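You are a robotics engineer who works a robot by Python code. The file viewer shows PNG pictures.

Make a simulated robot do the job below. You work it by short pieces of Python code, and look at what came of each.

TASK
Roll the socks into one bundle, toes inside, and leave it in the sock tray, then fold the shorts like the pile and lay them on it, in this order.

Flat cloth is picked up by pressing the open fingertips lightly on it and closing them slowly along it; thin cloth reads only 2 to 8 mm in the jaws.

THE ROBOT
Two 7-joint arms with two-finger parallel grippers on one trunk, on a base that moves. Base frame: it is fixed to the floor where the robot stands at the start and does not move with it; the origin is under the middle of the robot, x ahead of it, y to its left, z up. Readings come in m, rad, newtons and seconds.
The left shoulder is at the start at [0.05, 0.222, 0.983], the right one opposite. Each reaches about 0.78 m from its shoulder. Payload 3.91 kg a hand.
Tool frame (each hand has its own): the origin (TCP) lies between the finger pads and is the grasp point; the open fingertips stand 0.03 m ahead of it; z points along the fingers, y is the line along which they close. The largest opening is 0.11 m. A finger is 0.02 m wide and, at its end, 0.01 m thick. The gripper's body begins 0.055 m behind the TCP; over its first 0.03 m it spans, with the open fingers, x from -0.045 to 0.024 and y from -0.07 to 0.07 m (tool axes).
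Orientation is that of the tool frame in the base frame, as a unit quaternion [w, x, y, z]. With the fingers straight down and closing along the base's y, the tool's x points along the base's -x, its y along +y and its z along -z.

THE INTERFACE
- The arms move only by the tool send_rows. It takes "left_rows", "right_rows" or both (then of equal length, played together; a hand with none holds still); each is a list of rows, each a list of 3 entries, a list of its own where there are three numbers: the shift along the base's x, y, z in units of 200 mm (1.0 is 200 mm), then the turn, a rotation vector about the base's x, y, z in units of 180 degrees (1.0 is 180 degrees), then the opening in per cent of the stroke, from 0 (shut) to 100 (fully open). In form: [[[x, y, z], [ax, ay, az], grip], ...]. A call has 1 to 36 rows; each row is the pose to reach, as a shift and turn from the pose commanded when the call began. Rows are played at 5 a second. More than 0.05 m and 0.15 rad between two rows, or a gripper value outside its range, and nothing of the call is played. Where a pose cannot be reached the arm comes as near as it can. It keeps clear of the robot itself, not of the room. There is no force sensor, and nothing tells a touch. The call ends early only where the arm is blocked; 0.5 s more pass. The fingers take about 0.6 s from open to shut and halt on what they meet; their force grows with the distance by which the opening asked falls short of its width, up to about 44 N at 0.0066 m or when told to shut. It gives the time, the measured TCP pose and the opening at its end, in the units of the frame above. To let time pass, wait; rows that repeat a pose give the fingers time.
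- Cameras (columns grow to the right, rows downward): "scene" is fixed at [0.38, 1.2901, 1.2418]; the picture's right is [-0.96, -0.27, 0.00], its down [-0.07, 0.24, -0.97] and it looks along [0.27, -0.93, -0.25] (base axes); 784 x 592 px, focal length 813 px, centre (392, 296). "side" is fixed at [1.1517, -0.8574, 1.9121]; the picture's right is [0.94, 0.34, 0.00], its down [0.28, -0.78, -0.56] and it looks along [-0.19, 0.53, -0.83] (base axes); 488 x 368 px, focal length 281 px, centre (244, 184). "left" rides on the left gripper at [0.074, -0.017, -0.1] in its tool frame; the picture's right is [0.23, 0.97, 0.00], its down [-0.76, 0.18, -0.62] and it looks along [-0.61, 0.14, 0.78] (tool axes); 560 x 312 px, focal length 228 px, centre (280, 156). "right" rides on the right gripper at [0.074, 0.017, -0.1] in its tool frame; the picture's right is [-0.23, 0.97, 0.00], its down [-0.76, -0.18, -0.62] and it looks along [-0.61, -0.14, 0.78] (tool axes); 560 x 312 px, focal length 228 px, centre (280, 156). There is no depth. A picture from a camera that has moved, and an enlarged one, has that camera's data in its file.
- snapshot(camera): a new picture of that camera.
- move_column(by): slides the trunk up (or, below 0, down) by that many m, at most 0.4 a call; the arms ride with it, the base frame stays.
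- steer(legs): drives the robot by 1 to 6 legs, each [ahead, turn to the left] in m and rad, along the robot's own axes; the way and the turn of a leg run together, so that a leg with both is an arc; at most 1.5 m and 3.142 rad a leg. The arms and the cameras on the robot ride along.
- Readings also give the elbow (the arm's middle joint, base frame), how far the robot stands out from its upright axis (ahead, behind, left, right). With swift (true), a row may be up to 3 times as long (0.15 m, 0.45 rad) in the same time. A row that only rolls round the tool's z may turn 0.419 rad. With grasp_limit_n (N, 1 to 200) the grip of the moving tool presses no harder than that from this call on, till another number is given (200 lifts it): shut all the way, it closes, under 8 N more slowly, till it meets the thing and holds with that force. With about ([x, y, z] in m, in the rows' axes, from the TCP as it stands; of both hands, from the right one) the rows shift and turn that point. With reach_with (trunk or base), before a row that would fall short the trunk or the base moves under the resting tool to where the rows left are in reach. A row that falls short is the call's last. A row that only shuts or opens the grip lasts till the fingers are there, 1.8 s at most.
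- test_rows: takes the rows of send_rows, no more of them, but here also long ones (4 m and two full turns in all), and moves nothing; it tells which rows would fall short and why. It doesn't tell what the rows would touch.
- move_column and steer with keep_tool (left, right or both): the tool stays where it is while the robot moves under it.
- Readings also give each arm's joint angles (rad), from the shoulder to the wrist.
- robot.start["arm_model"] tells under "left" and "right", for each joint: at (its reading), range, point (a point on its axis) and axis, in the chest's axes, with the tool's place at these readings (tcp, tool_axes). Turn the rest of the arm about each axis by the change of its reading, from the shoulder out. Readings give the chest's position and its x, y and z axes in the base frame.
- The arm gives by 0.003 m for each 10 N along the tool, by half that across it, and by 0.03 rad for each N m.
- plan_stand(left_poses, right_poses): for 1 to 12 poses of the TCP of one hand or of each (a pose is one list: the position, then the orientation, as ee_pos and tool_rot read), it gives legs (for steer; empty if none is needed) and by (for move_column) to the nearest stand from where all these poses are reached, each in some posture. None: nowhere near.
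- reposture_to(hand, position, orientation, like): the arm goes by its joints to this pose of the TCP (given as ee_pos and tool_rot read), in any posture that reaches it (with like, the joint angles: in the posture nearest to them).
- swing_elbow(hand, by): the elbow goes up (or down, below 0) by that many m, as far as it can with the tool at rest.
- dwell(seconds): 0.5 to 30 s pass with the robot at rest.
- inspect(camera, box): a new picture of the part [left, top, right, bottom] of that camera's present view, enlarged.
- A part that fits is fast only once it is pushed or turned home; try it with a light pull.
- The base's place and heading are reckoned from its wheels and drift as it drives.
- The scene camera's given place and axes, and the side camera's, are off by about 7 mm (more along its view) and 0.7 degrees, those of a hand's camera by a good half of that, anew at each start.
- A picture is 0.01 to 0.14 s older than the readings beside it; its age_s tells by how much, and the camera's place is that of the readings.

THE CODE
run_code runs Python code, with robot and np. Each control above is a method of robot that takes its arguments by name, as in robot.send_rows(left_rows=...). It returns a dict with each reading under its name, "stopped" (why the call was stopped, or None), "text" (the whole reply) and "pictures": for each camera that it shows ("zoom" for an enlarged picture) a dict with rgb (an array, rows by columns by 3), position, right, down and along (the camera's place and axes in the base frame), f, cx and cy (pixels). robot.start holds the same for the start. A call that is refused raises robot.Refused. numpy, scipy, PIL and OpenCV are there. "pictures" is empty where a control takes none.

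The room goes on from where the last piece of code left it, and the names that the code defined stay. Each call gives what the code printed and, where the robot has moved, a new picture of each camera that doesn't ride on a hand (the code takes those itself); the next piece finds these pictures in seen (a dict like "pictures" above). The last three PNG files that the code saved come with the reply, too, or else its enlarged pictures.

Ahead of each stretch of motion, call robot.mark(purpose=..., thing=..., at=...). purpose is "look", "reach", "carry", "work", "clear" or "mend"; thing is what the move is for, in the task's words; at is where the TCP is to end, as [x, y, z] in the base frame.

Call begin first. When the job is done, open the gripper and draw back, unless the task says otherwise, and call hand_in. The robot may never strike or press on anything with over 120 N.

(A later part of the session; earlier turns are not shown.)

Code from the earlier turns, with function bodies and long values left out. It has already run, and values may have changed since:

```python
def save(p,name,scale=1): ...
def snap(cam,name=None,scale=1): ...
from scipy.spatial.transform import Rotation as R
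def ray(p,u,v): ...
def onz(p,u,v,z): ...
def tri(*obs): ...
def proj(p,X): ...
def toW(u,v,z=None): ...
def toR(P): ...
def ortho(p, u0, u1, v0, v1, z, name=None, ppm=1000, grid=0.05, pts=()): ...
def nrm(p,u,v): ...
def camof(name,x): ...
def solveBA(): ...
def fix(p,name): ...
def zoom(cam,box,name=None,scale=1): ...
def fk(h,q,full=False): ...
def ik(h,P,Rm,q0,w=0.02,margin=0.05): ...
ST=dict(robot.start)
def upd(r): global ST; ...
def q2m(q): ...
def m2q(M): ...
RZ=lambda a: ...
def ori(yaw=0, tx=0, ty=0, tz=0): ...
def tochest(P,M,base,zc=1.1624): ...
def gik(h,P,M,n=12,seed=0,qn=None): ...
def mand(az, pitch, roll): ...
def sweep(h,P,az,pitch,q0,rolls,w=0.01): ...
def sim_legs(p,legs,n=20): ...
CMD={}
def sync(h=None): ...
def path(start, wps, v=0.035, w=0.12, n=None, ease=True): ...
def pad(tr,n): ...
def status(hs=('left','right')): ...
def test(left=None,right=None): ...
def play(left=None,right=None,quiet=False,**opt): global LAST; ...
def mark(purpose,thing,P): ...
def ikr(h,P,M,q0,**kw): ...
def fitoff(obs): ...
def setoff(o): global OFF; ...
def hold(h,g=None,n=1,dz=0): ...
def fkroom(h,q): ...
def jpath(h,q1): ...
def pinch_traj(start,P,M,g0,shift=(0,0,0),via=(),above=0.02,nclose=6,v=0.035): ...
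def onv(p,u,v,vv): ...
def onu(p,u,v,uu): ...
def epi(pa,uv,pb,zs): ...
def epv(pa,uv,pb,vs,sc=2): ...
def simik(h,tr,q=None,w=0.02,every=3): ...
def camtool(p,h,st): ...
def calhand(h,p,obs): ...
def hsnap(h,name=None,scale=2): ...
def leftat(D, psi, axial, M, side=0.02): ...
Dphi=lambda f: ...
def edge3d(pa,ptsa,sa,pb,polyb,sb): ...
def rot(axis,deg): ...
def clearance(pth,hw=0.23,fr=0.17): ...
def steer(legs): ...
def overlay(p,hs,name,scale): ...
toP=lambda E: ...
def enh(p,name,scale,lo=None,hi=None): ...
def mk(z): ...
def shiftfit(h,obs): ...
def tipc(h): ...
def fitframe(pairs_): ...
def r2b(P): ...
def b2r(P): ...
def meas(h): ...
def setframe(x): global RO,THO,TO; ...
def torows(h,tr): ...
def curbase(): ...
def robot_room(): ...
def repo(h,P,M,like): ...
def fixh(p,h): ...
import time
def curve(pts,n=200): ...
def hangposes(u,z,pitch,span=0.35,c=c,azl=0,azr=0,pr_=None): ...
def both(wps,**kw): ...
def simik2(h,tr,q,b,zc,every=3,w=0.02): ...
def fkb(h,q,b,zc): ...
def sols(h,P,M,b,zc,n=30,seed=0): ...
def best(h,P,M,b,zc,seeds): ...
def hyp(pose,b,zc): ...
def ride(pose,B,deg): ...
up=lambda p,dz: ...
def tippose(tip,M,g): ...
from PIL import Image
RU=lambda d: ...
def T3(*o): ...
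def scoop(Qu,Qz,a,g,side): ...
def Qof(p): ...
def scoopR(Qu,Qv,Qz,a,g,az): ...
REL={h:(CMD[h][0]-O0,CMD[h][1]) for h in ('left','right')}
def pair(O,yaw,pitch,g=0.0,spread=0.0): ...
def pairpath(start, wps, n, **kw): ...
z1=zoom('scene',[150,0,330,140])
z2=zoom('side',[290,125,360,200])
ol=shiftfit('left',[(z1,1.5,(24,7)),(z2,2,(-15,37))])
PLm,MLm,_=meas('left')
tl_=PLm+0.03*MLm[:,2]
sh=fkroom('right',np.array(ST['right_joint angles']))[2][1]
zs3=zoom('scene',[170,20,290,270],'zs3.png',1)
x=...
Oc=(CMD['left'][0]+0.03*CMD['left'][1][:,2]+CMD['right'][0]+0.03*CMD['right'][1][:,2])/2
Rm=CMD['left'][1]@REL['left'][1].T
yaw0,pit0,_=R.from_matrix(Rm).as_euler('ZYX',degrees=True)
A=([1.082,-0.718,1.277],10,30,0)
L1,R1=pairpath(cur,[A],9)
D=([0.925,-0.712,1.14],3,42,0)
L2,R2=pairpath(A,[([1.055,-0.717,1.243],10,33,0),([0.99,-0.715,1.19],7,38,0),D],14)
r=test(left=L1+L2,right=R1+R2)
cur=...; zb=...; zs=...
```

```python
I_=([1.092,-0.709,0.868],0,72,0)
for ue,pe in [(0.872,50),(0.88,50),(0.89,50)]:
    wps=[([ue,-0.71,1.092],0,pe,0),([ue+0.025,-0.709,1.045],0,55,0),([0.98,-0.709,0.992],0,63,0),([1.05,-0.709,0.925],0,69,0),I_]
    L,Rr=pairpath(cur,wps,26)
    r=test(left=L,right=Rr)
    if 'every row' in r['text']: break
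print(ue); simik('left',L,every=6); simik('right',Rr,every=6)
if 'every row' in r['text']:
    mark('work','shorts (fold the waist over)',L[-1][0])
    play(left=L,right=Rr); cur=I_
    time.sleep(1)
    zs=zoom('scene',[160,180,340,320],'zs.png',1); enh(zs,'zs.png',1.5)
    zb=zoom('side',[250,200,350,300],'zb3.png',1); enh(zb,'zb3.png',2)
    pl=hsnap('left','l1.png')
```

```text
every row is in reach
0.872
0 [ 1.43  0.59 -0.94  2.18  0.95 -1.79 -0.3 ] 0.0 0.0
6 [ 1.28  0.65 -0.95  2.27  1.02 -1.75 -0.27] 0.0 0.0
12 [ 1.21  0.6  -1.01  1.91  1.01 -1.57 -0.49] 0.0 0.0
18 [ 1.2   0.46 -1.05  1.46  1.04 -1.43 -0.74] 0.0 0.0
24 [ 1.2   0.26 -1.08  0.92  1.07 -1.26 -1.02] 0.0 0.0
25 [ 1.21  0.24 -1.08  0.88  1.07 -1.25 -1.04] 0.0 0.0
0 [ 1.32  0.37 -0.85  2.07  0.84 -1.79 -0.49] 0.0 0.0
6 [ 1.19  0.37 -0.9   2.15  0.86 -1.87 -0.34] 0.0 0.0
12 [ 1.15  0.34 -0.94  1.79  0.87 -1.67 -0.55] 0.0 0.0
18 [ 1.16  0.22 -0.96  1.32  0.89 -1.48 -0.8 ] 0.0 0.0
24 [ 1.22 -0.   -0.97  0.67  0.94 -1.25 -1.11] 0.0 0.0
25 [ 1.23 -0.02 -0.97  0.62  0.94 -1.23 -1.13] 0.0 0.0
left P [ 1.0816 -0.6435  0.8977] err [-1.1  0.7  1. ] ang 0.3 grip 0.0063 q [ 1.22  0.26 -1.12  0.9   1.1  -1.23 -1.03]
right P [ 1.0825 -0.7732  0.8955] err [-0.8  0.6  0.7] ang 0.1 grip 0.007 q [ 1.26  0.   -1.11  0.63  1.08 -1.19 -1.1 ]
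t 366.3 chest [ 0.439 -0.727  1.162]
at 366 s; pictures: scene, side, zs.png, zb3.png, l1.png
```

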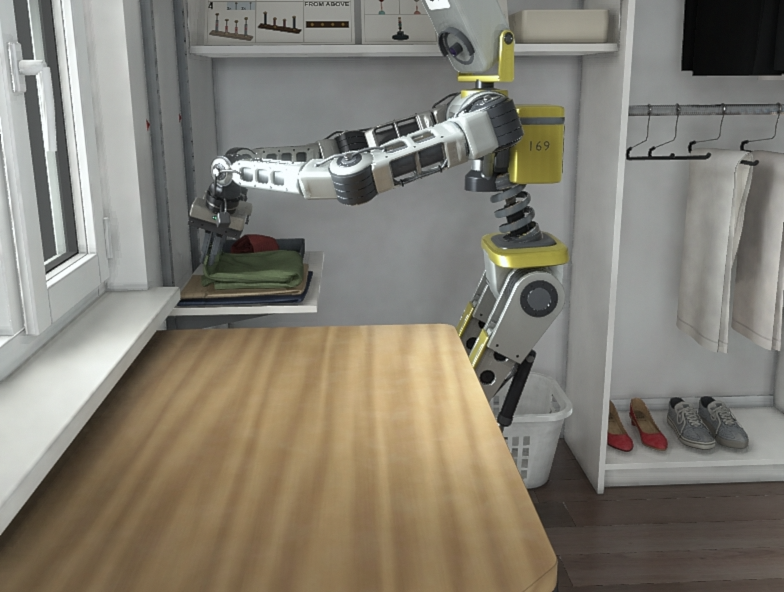

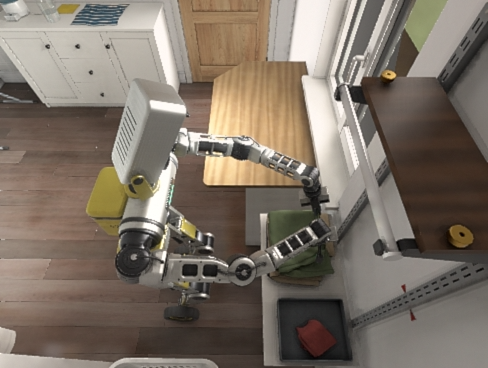

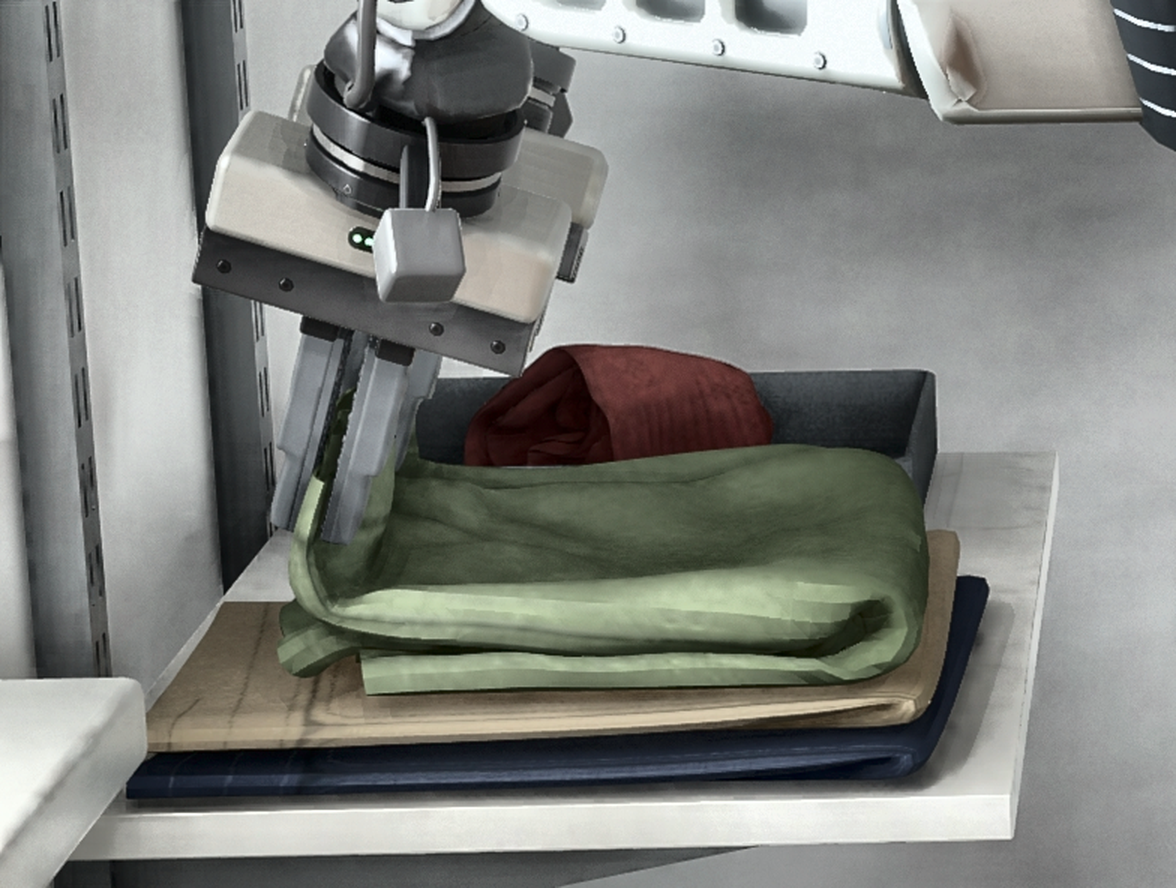

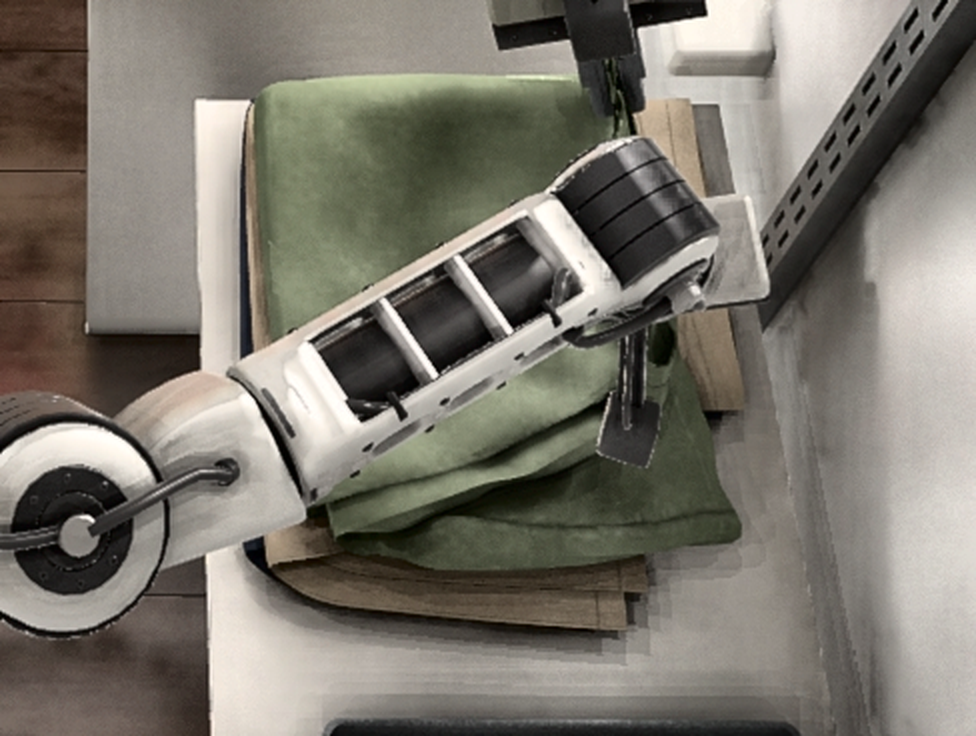

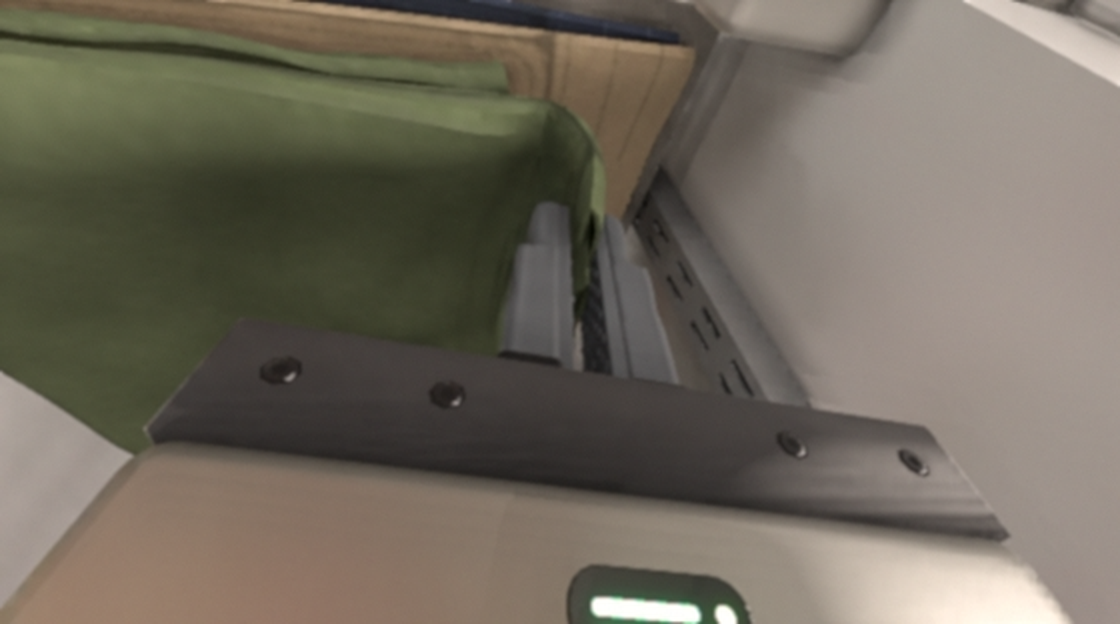

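```python
J1=([1.106,-0.709,0.853],0,71,0)
L,Rr=pairpath(cur,[J1],4)
for g in (0.02,0.04,0.055):
    a,b_=pair(J1[0],0,71,g); L.append(a); Rr.append(b_)
J2=([1.102,-0.709,0.925],0,68,0.055)
L2,R2=pairpath((J1[0],0,71,0.055),[([1.106,-0.709,0.89],0,70,0.055),J2],6)
r=test(left=L+L2,right=Rr+R2)
if 'every row' in r['text']:
    mark('work','shorts (lay the waist down)',L[-1][0]); play(left=L,right=Rr,quiet=True)
    zs0=zoom('scene',[160,180,340,320]); enh(zs0,'zs0.png',1.3)
    mark('clear','shorts',L2[-1][0]); play(left=L2,right=R2); cur=J2
    time.sleep(1)
    zs=zoom('scene',[160,180,340,320],'zs.png',1); enh(zs,'zs.png',1.5)
    pl=hsnap('left','l1.png')
```

```text
every row is in reach
left P [ 1.0904 -0.6428  0.9546] err [-0.3  1.5  1.6] ang 0.3 grip 0.0552 q [ 1.28  0.29 -1.08  0.98  1.08 -1.29 -0.99]
right P [ 1.0913 -0.7737  0.9505] err [-0.2  0.1 -0.6] ang 0.3 grip 0.055 q [ 1.32  0.05 -1.09  0.75  1.04 -1.25 -1.04]
t 374.5 chest [ 0.439 -0.727  1.162]
at 374 s; pictures: scene, side, zs0.png, zs.png, l1.png
```

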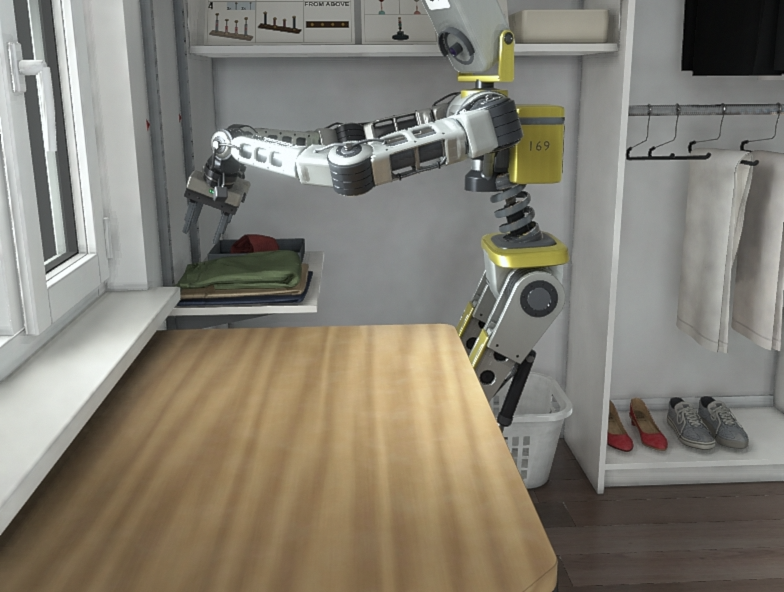

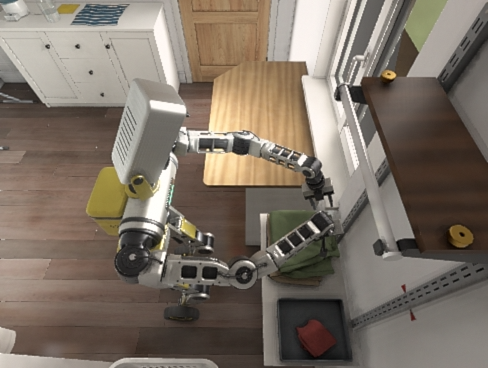

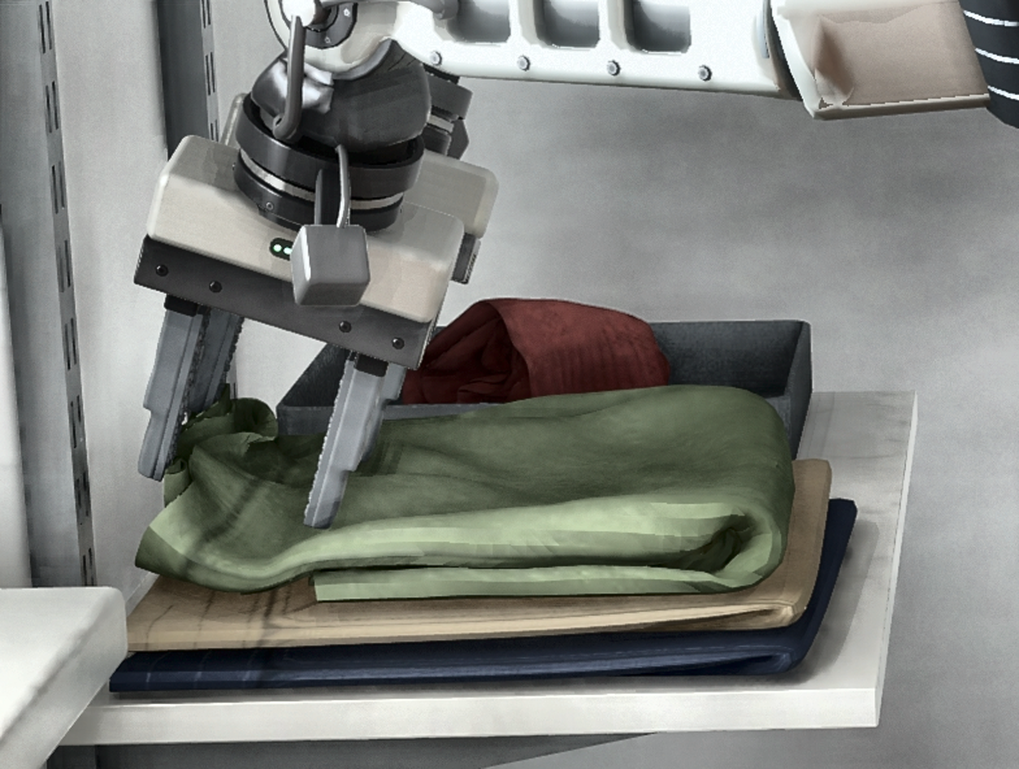

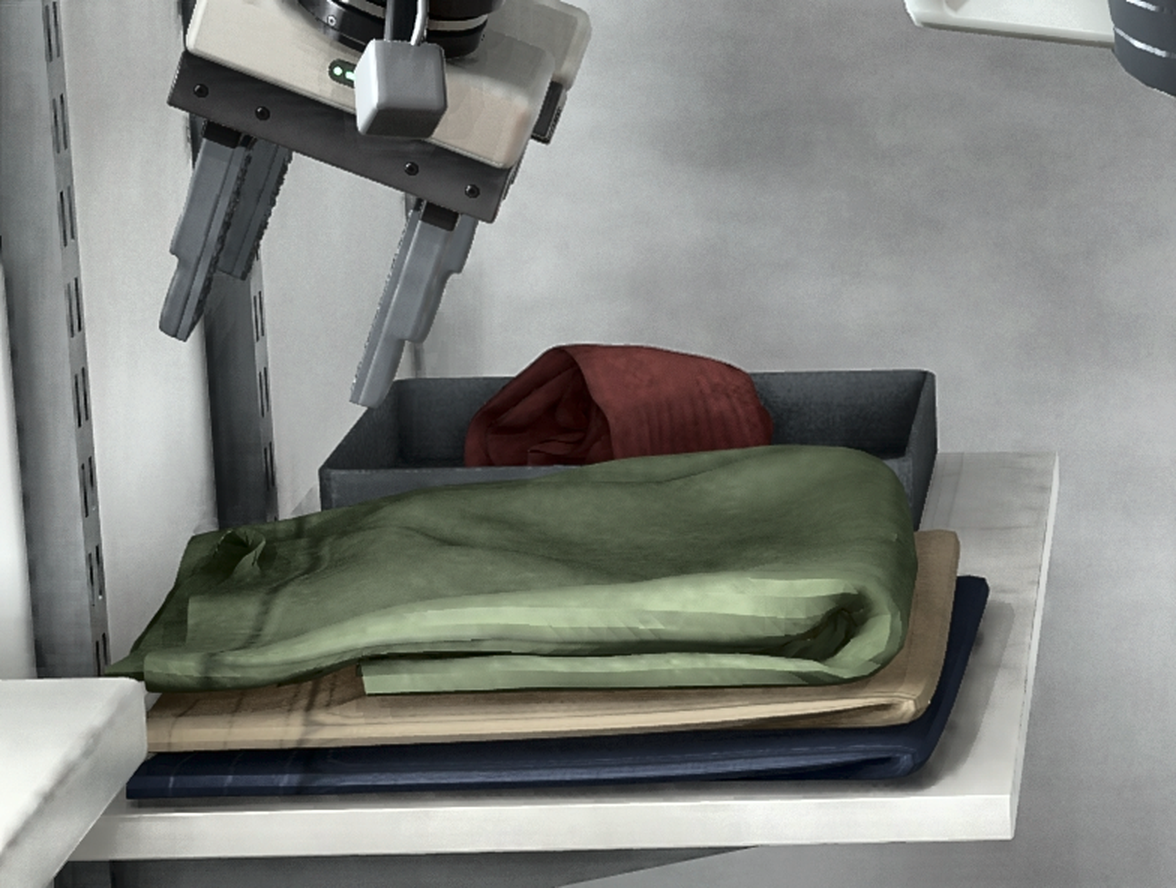

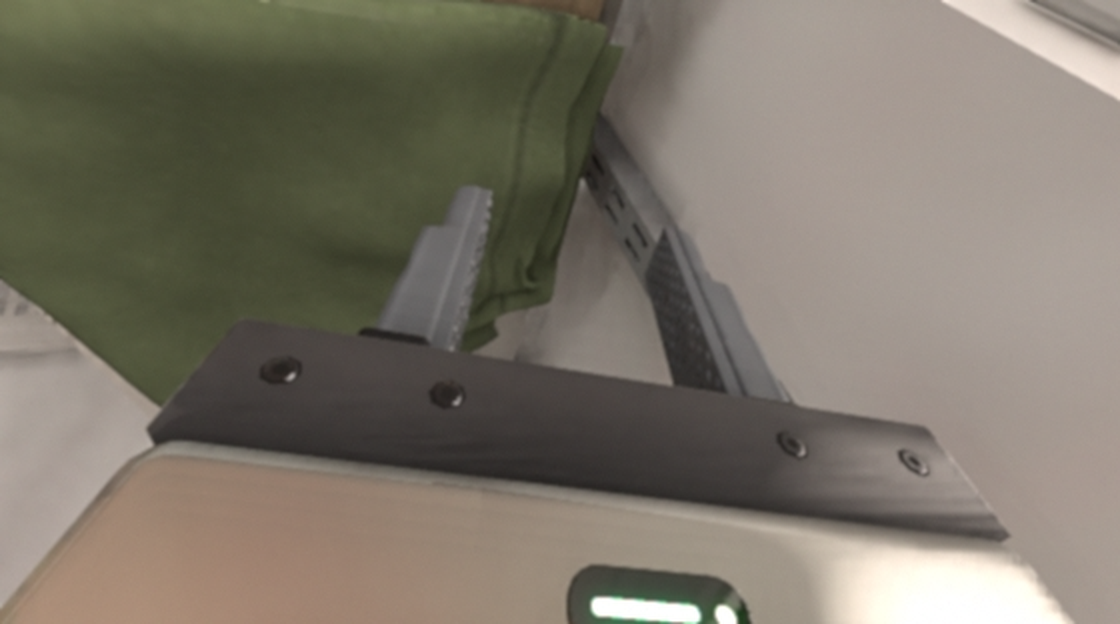

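```python
pr=fixh(zoom('right',[120,0,440,200],'r1.png',1),'right'); enh(pr,'r1.png',2)
PL,ML,_=CMD['left']; PR,MR,_=CMD['right']
trL=path(CMD['left'],[(np.array([1.0,-0.61,1.0]),mand(-12,62,-90),0.07),(np.array([0.83,-0.55,0.98]),mand(-10,60,-90),0.08)],v=0.04)
trR=path(CMD['right'],[(np.array([1.0,-0.81,1.0]),mand(12,62,90),0.07),(np.array([0.81,-0.91,0.96]),mand(10,65,90),0.08)],n=len(trL))
r=test(left=trL,right=trR)
if 'every row' in r['text']:
    mark('clear','shorts',trL[-1][0]); play(left=trL,right=trR)
    time.sleep(1)
    zb=zoom('side',[250,200,360,300]); ortho(zb,0.8,1.25,-1.0,-0.55,0.835,'or.png',ppm=2200)
    zs=zoom('scene',[160,215,340,325],'zs.png',1); enh(zs,'zs.png',1.5)
```

```text
every row is in reach
left P [ 0.8291 -0.5484  0.9801] err [-0.9  1.6  0.1] ang 0.1 grip 0.0791 q [ 1.08  1.05 -1.11  2.42  0.95 -1.54 -0.45]
right P [ 0.809  -0.9087  0.9595] err [-1.   1.3 -0.5] ang 0.3 grip 0.0802 q [ 1.04  0.98 -1.14  2.39  0.97 -1.56 -0.49]
t 377.1 chest [ 0.439 -0.727  1.163]
at 377 s; pictures: scene, side, r1.png, or.png, zs.png
```

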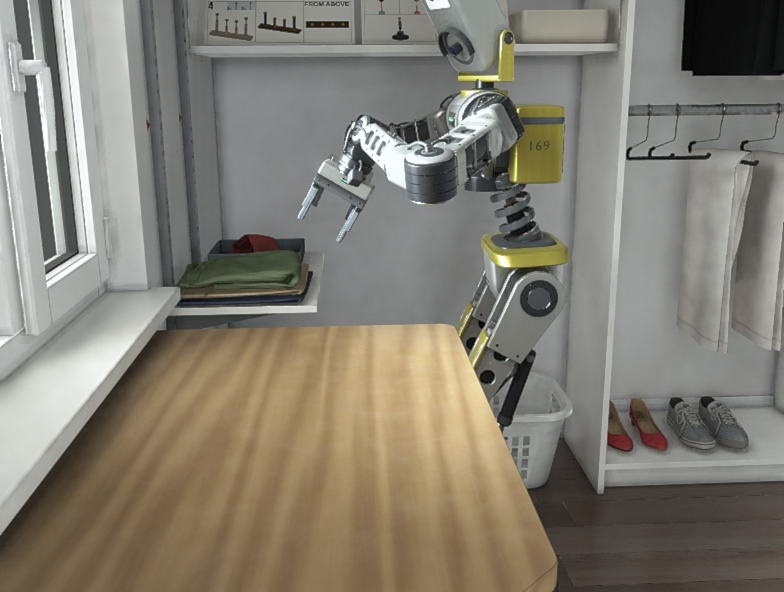

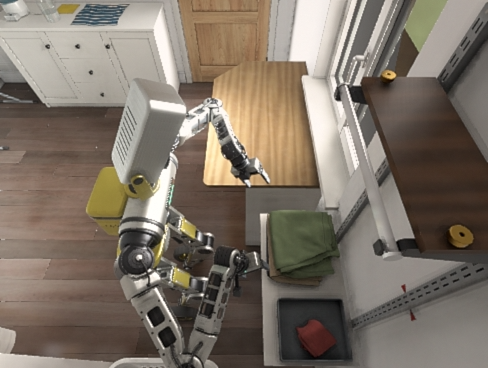

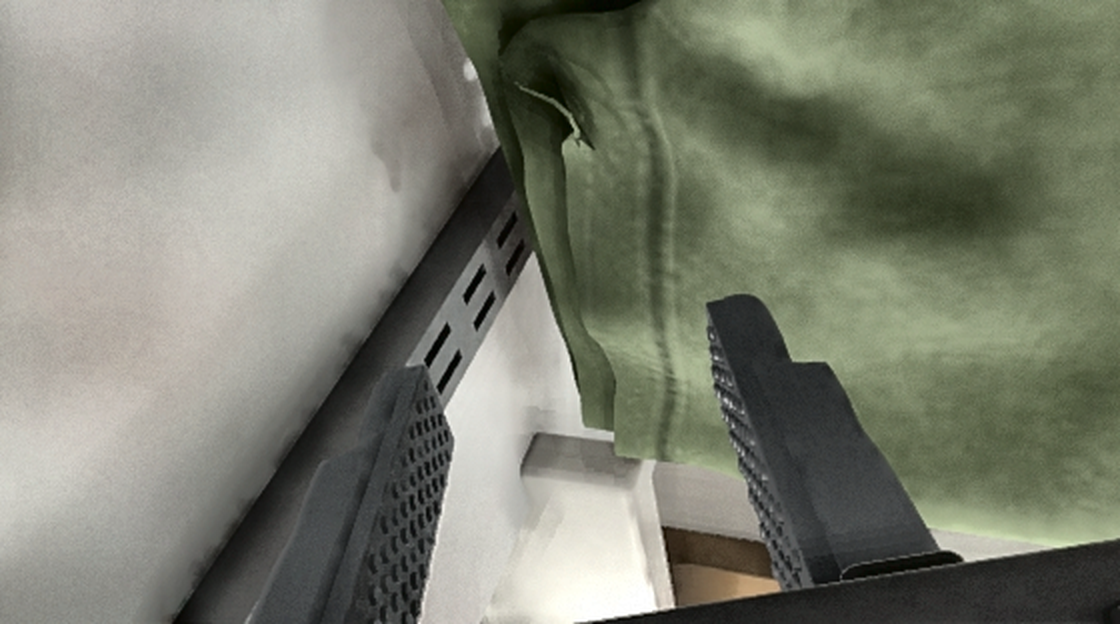

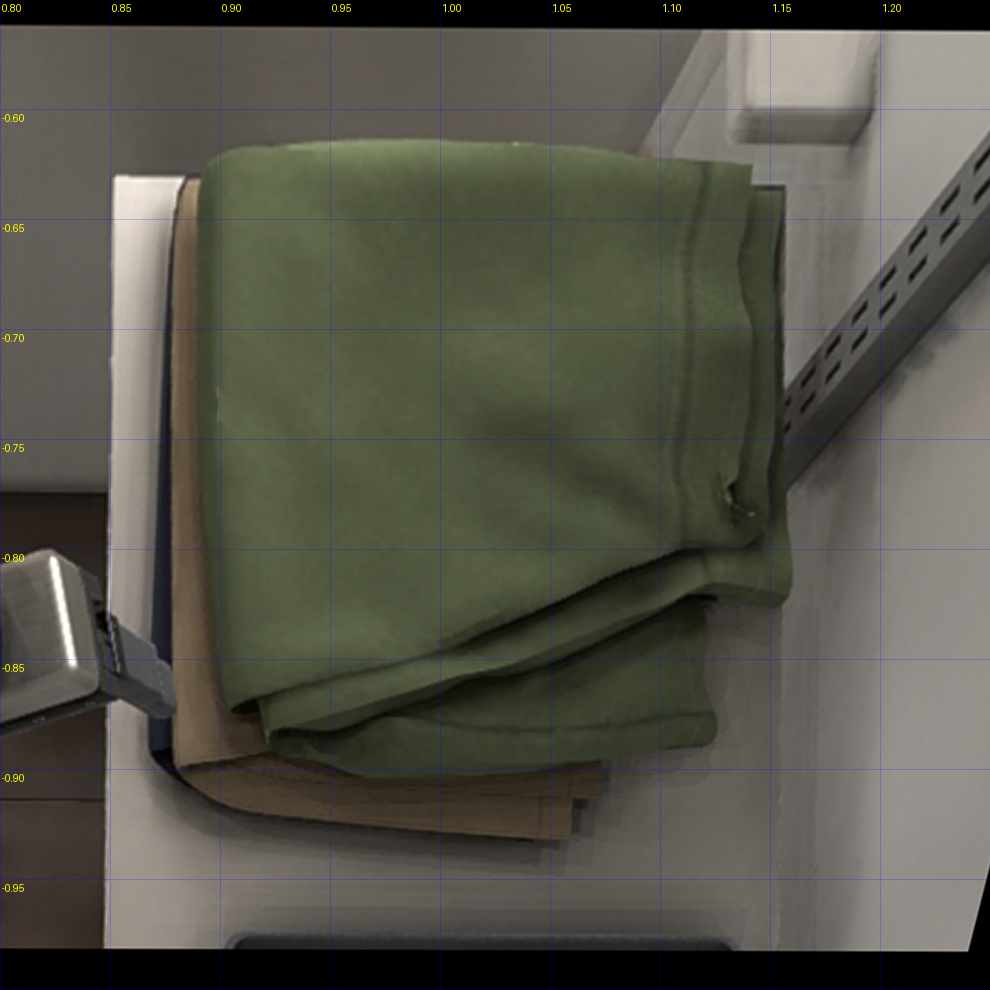

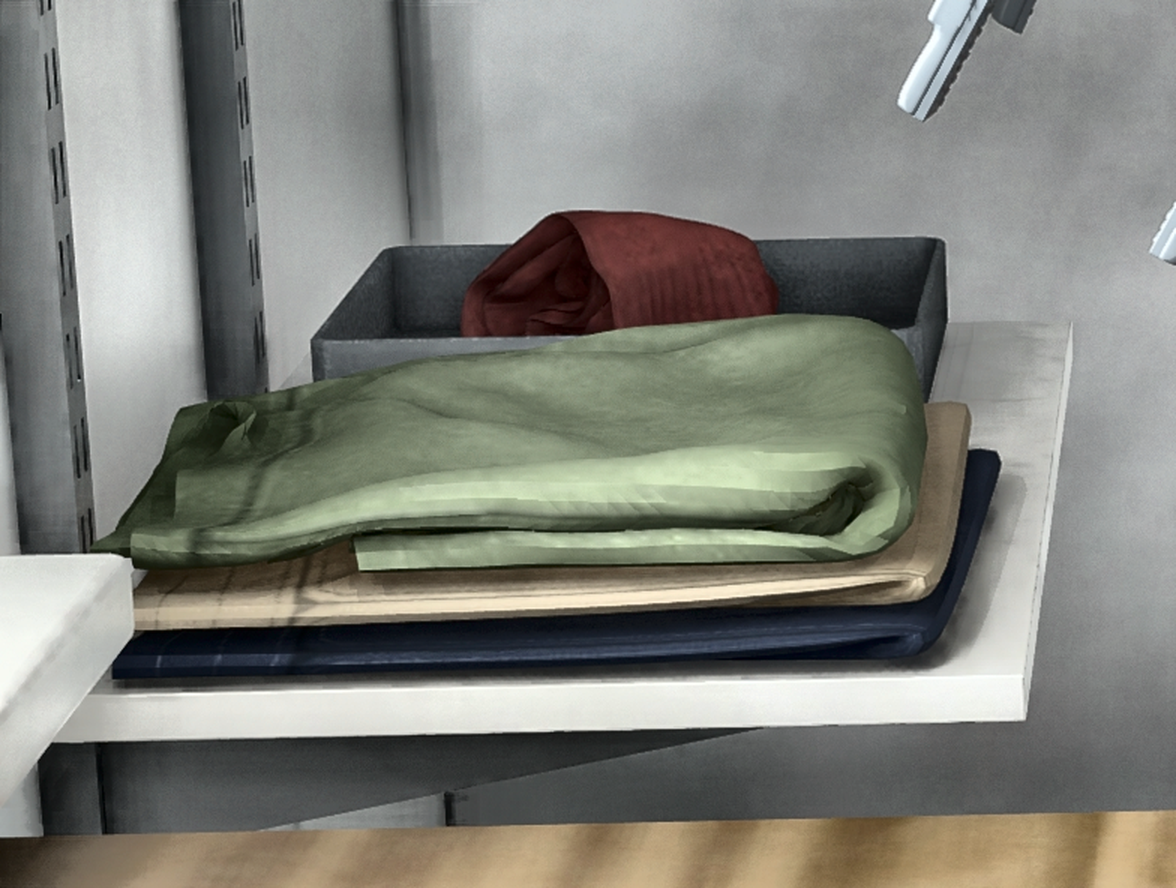

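```python
zb=zoom('side',[270,290,360,365]); enh(zb,'zb3.png',2)
s0=robot.start['pictures']['side']['rgb']; s1=snap('side')['rgb']
c0=robot.start['pictures']['scene']['rgb']; c1=snap('scene')['rgb']
Image.fromarray(np.hstack([s0,s1]).astype(np.uint8)).resize((1464,552),Image.BICUBIC).save('cmp1.png')
Image.fromarray(np.hstack([c0,c1]).astype(np.uint8)).save('cmp2.png')
status()
```

```text
left P [ 0.8291 -0.5484  0.9801] err [-0.9  1.6  0.1] ang 0.1 grip 0.0791 q [ 1.08  1.05 -1.11  2.42  0.95 -1.54 -0.45]
right P [ 0.809  -0.9087  0.9595] err [-1.   1.3 -0.5] ang 0.3 grip 0.0802 q [ 1.04  0.98 -1.14  2.39  0.97 -1.56 -0.49]
t 377.1 chest [ 0.439 -0.727  1.163]
at 377 s; pictures: zb3.png, cmp1.png, cmp2.png
```

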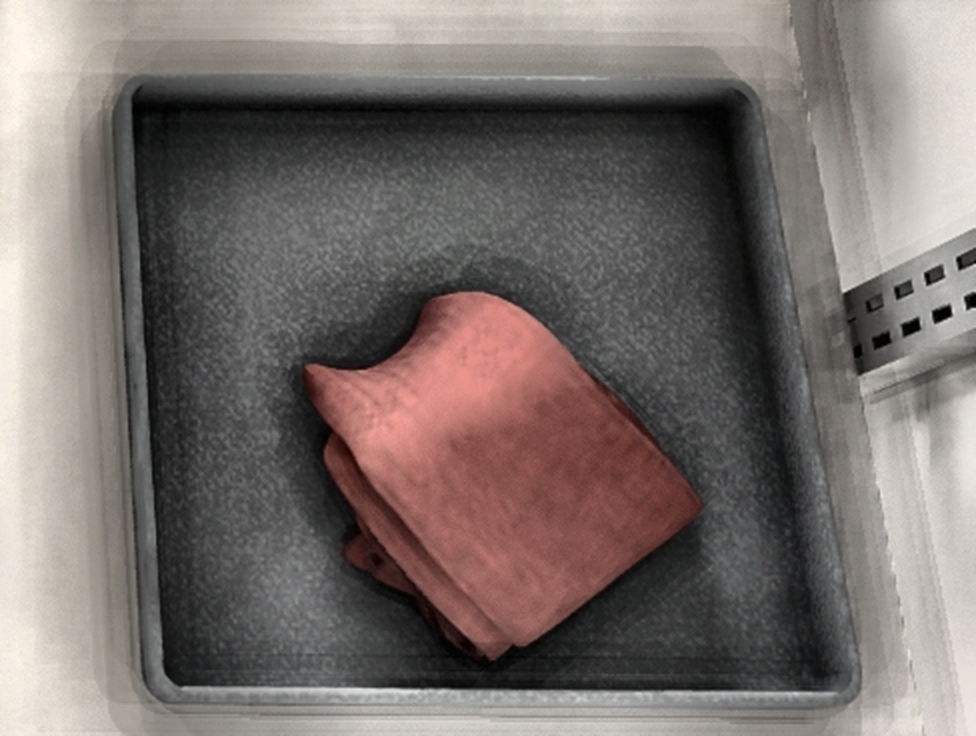

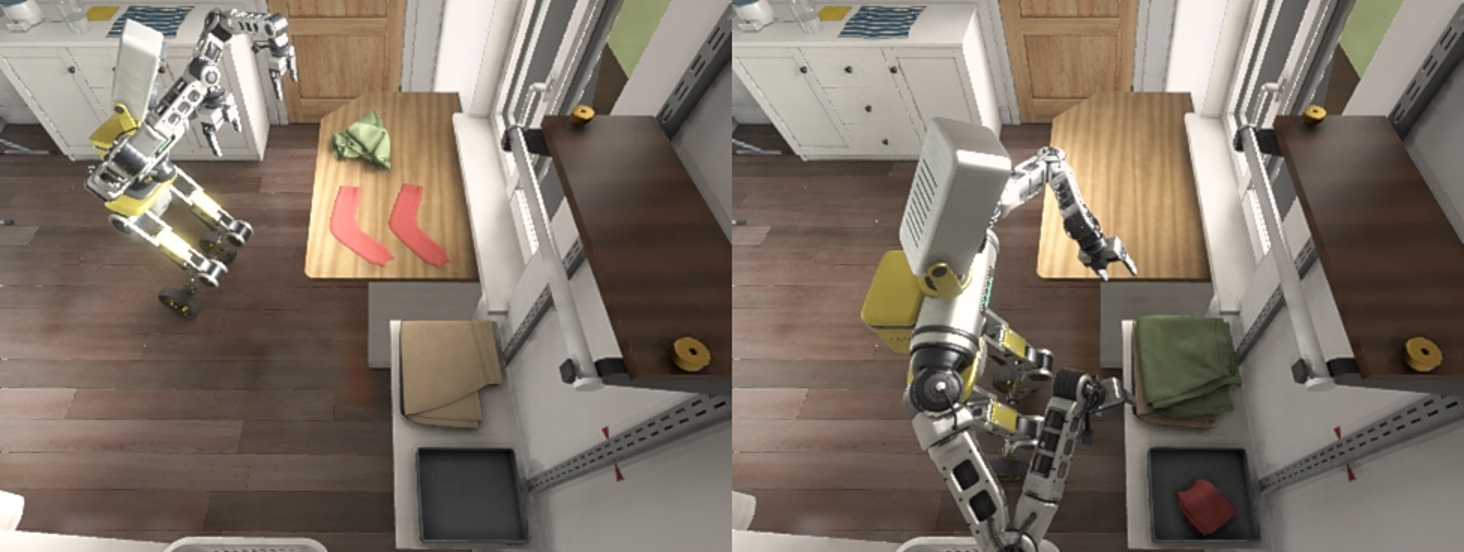

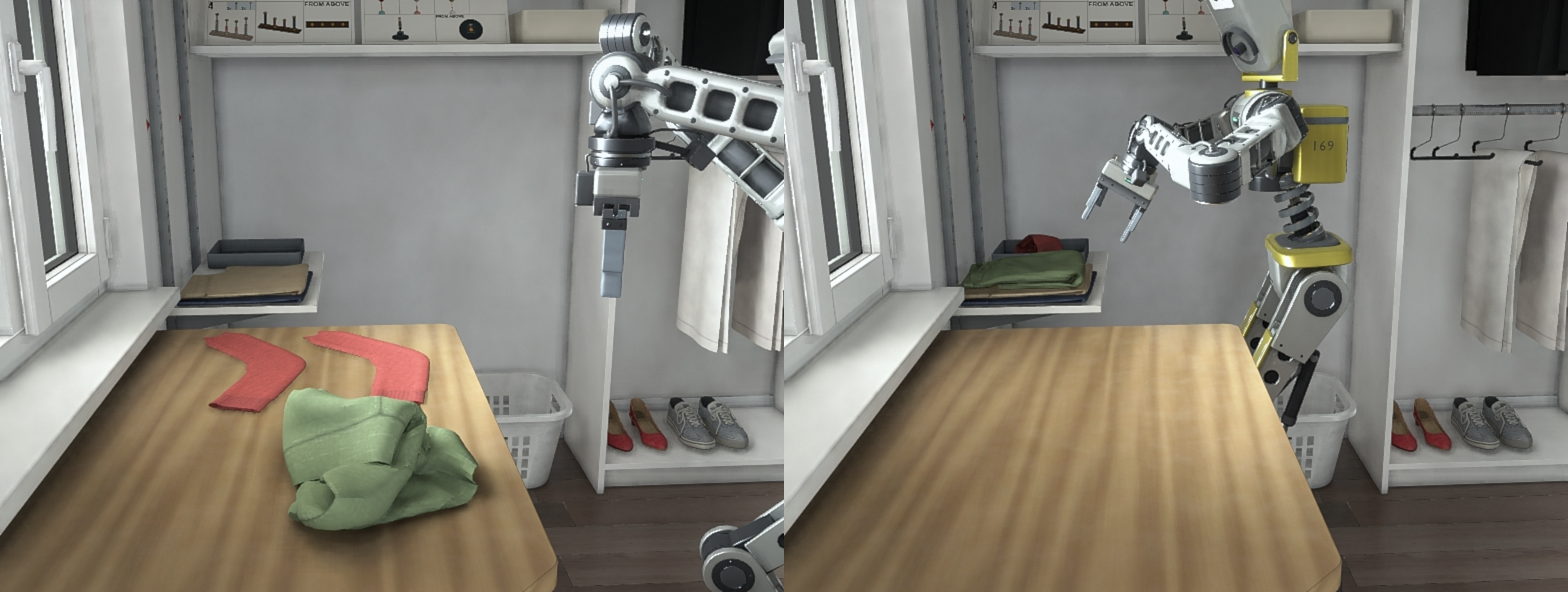

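Request:
hand_in()

```text
Handed in.
```

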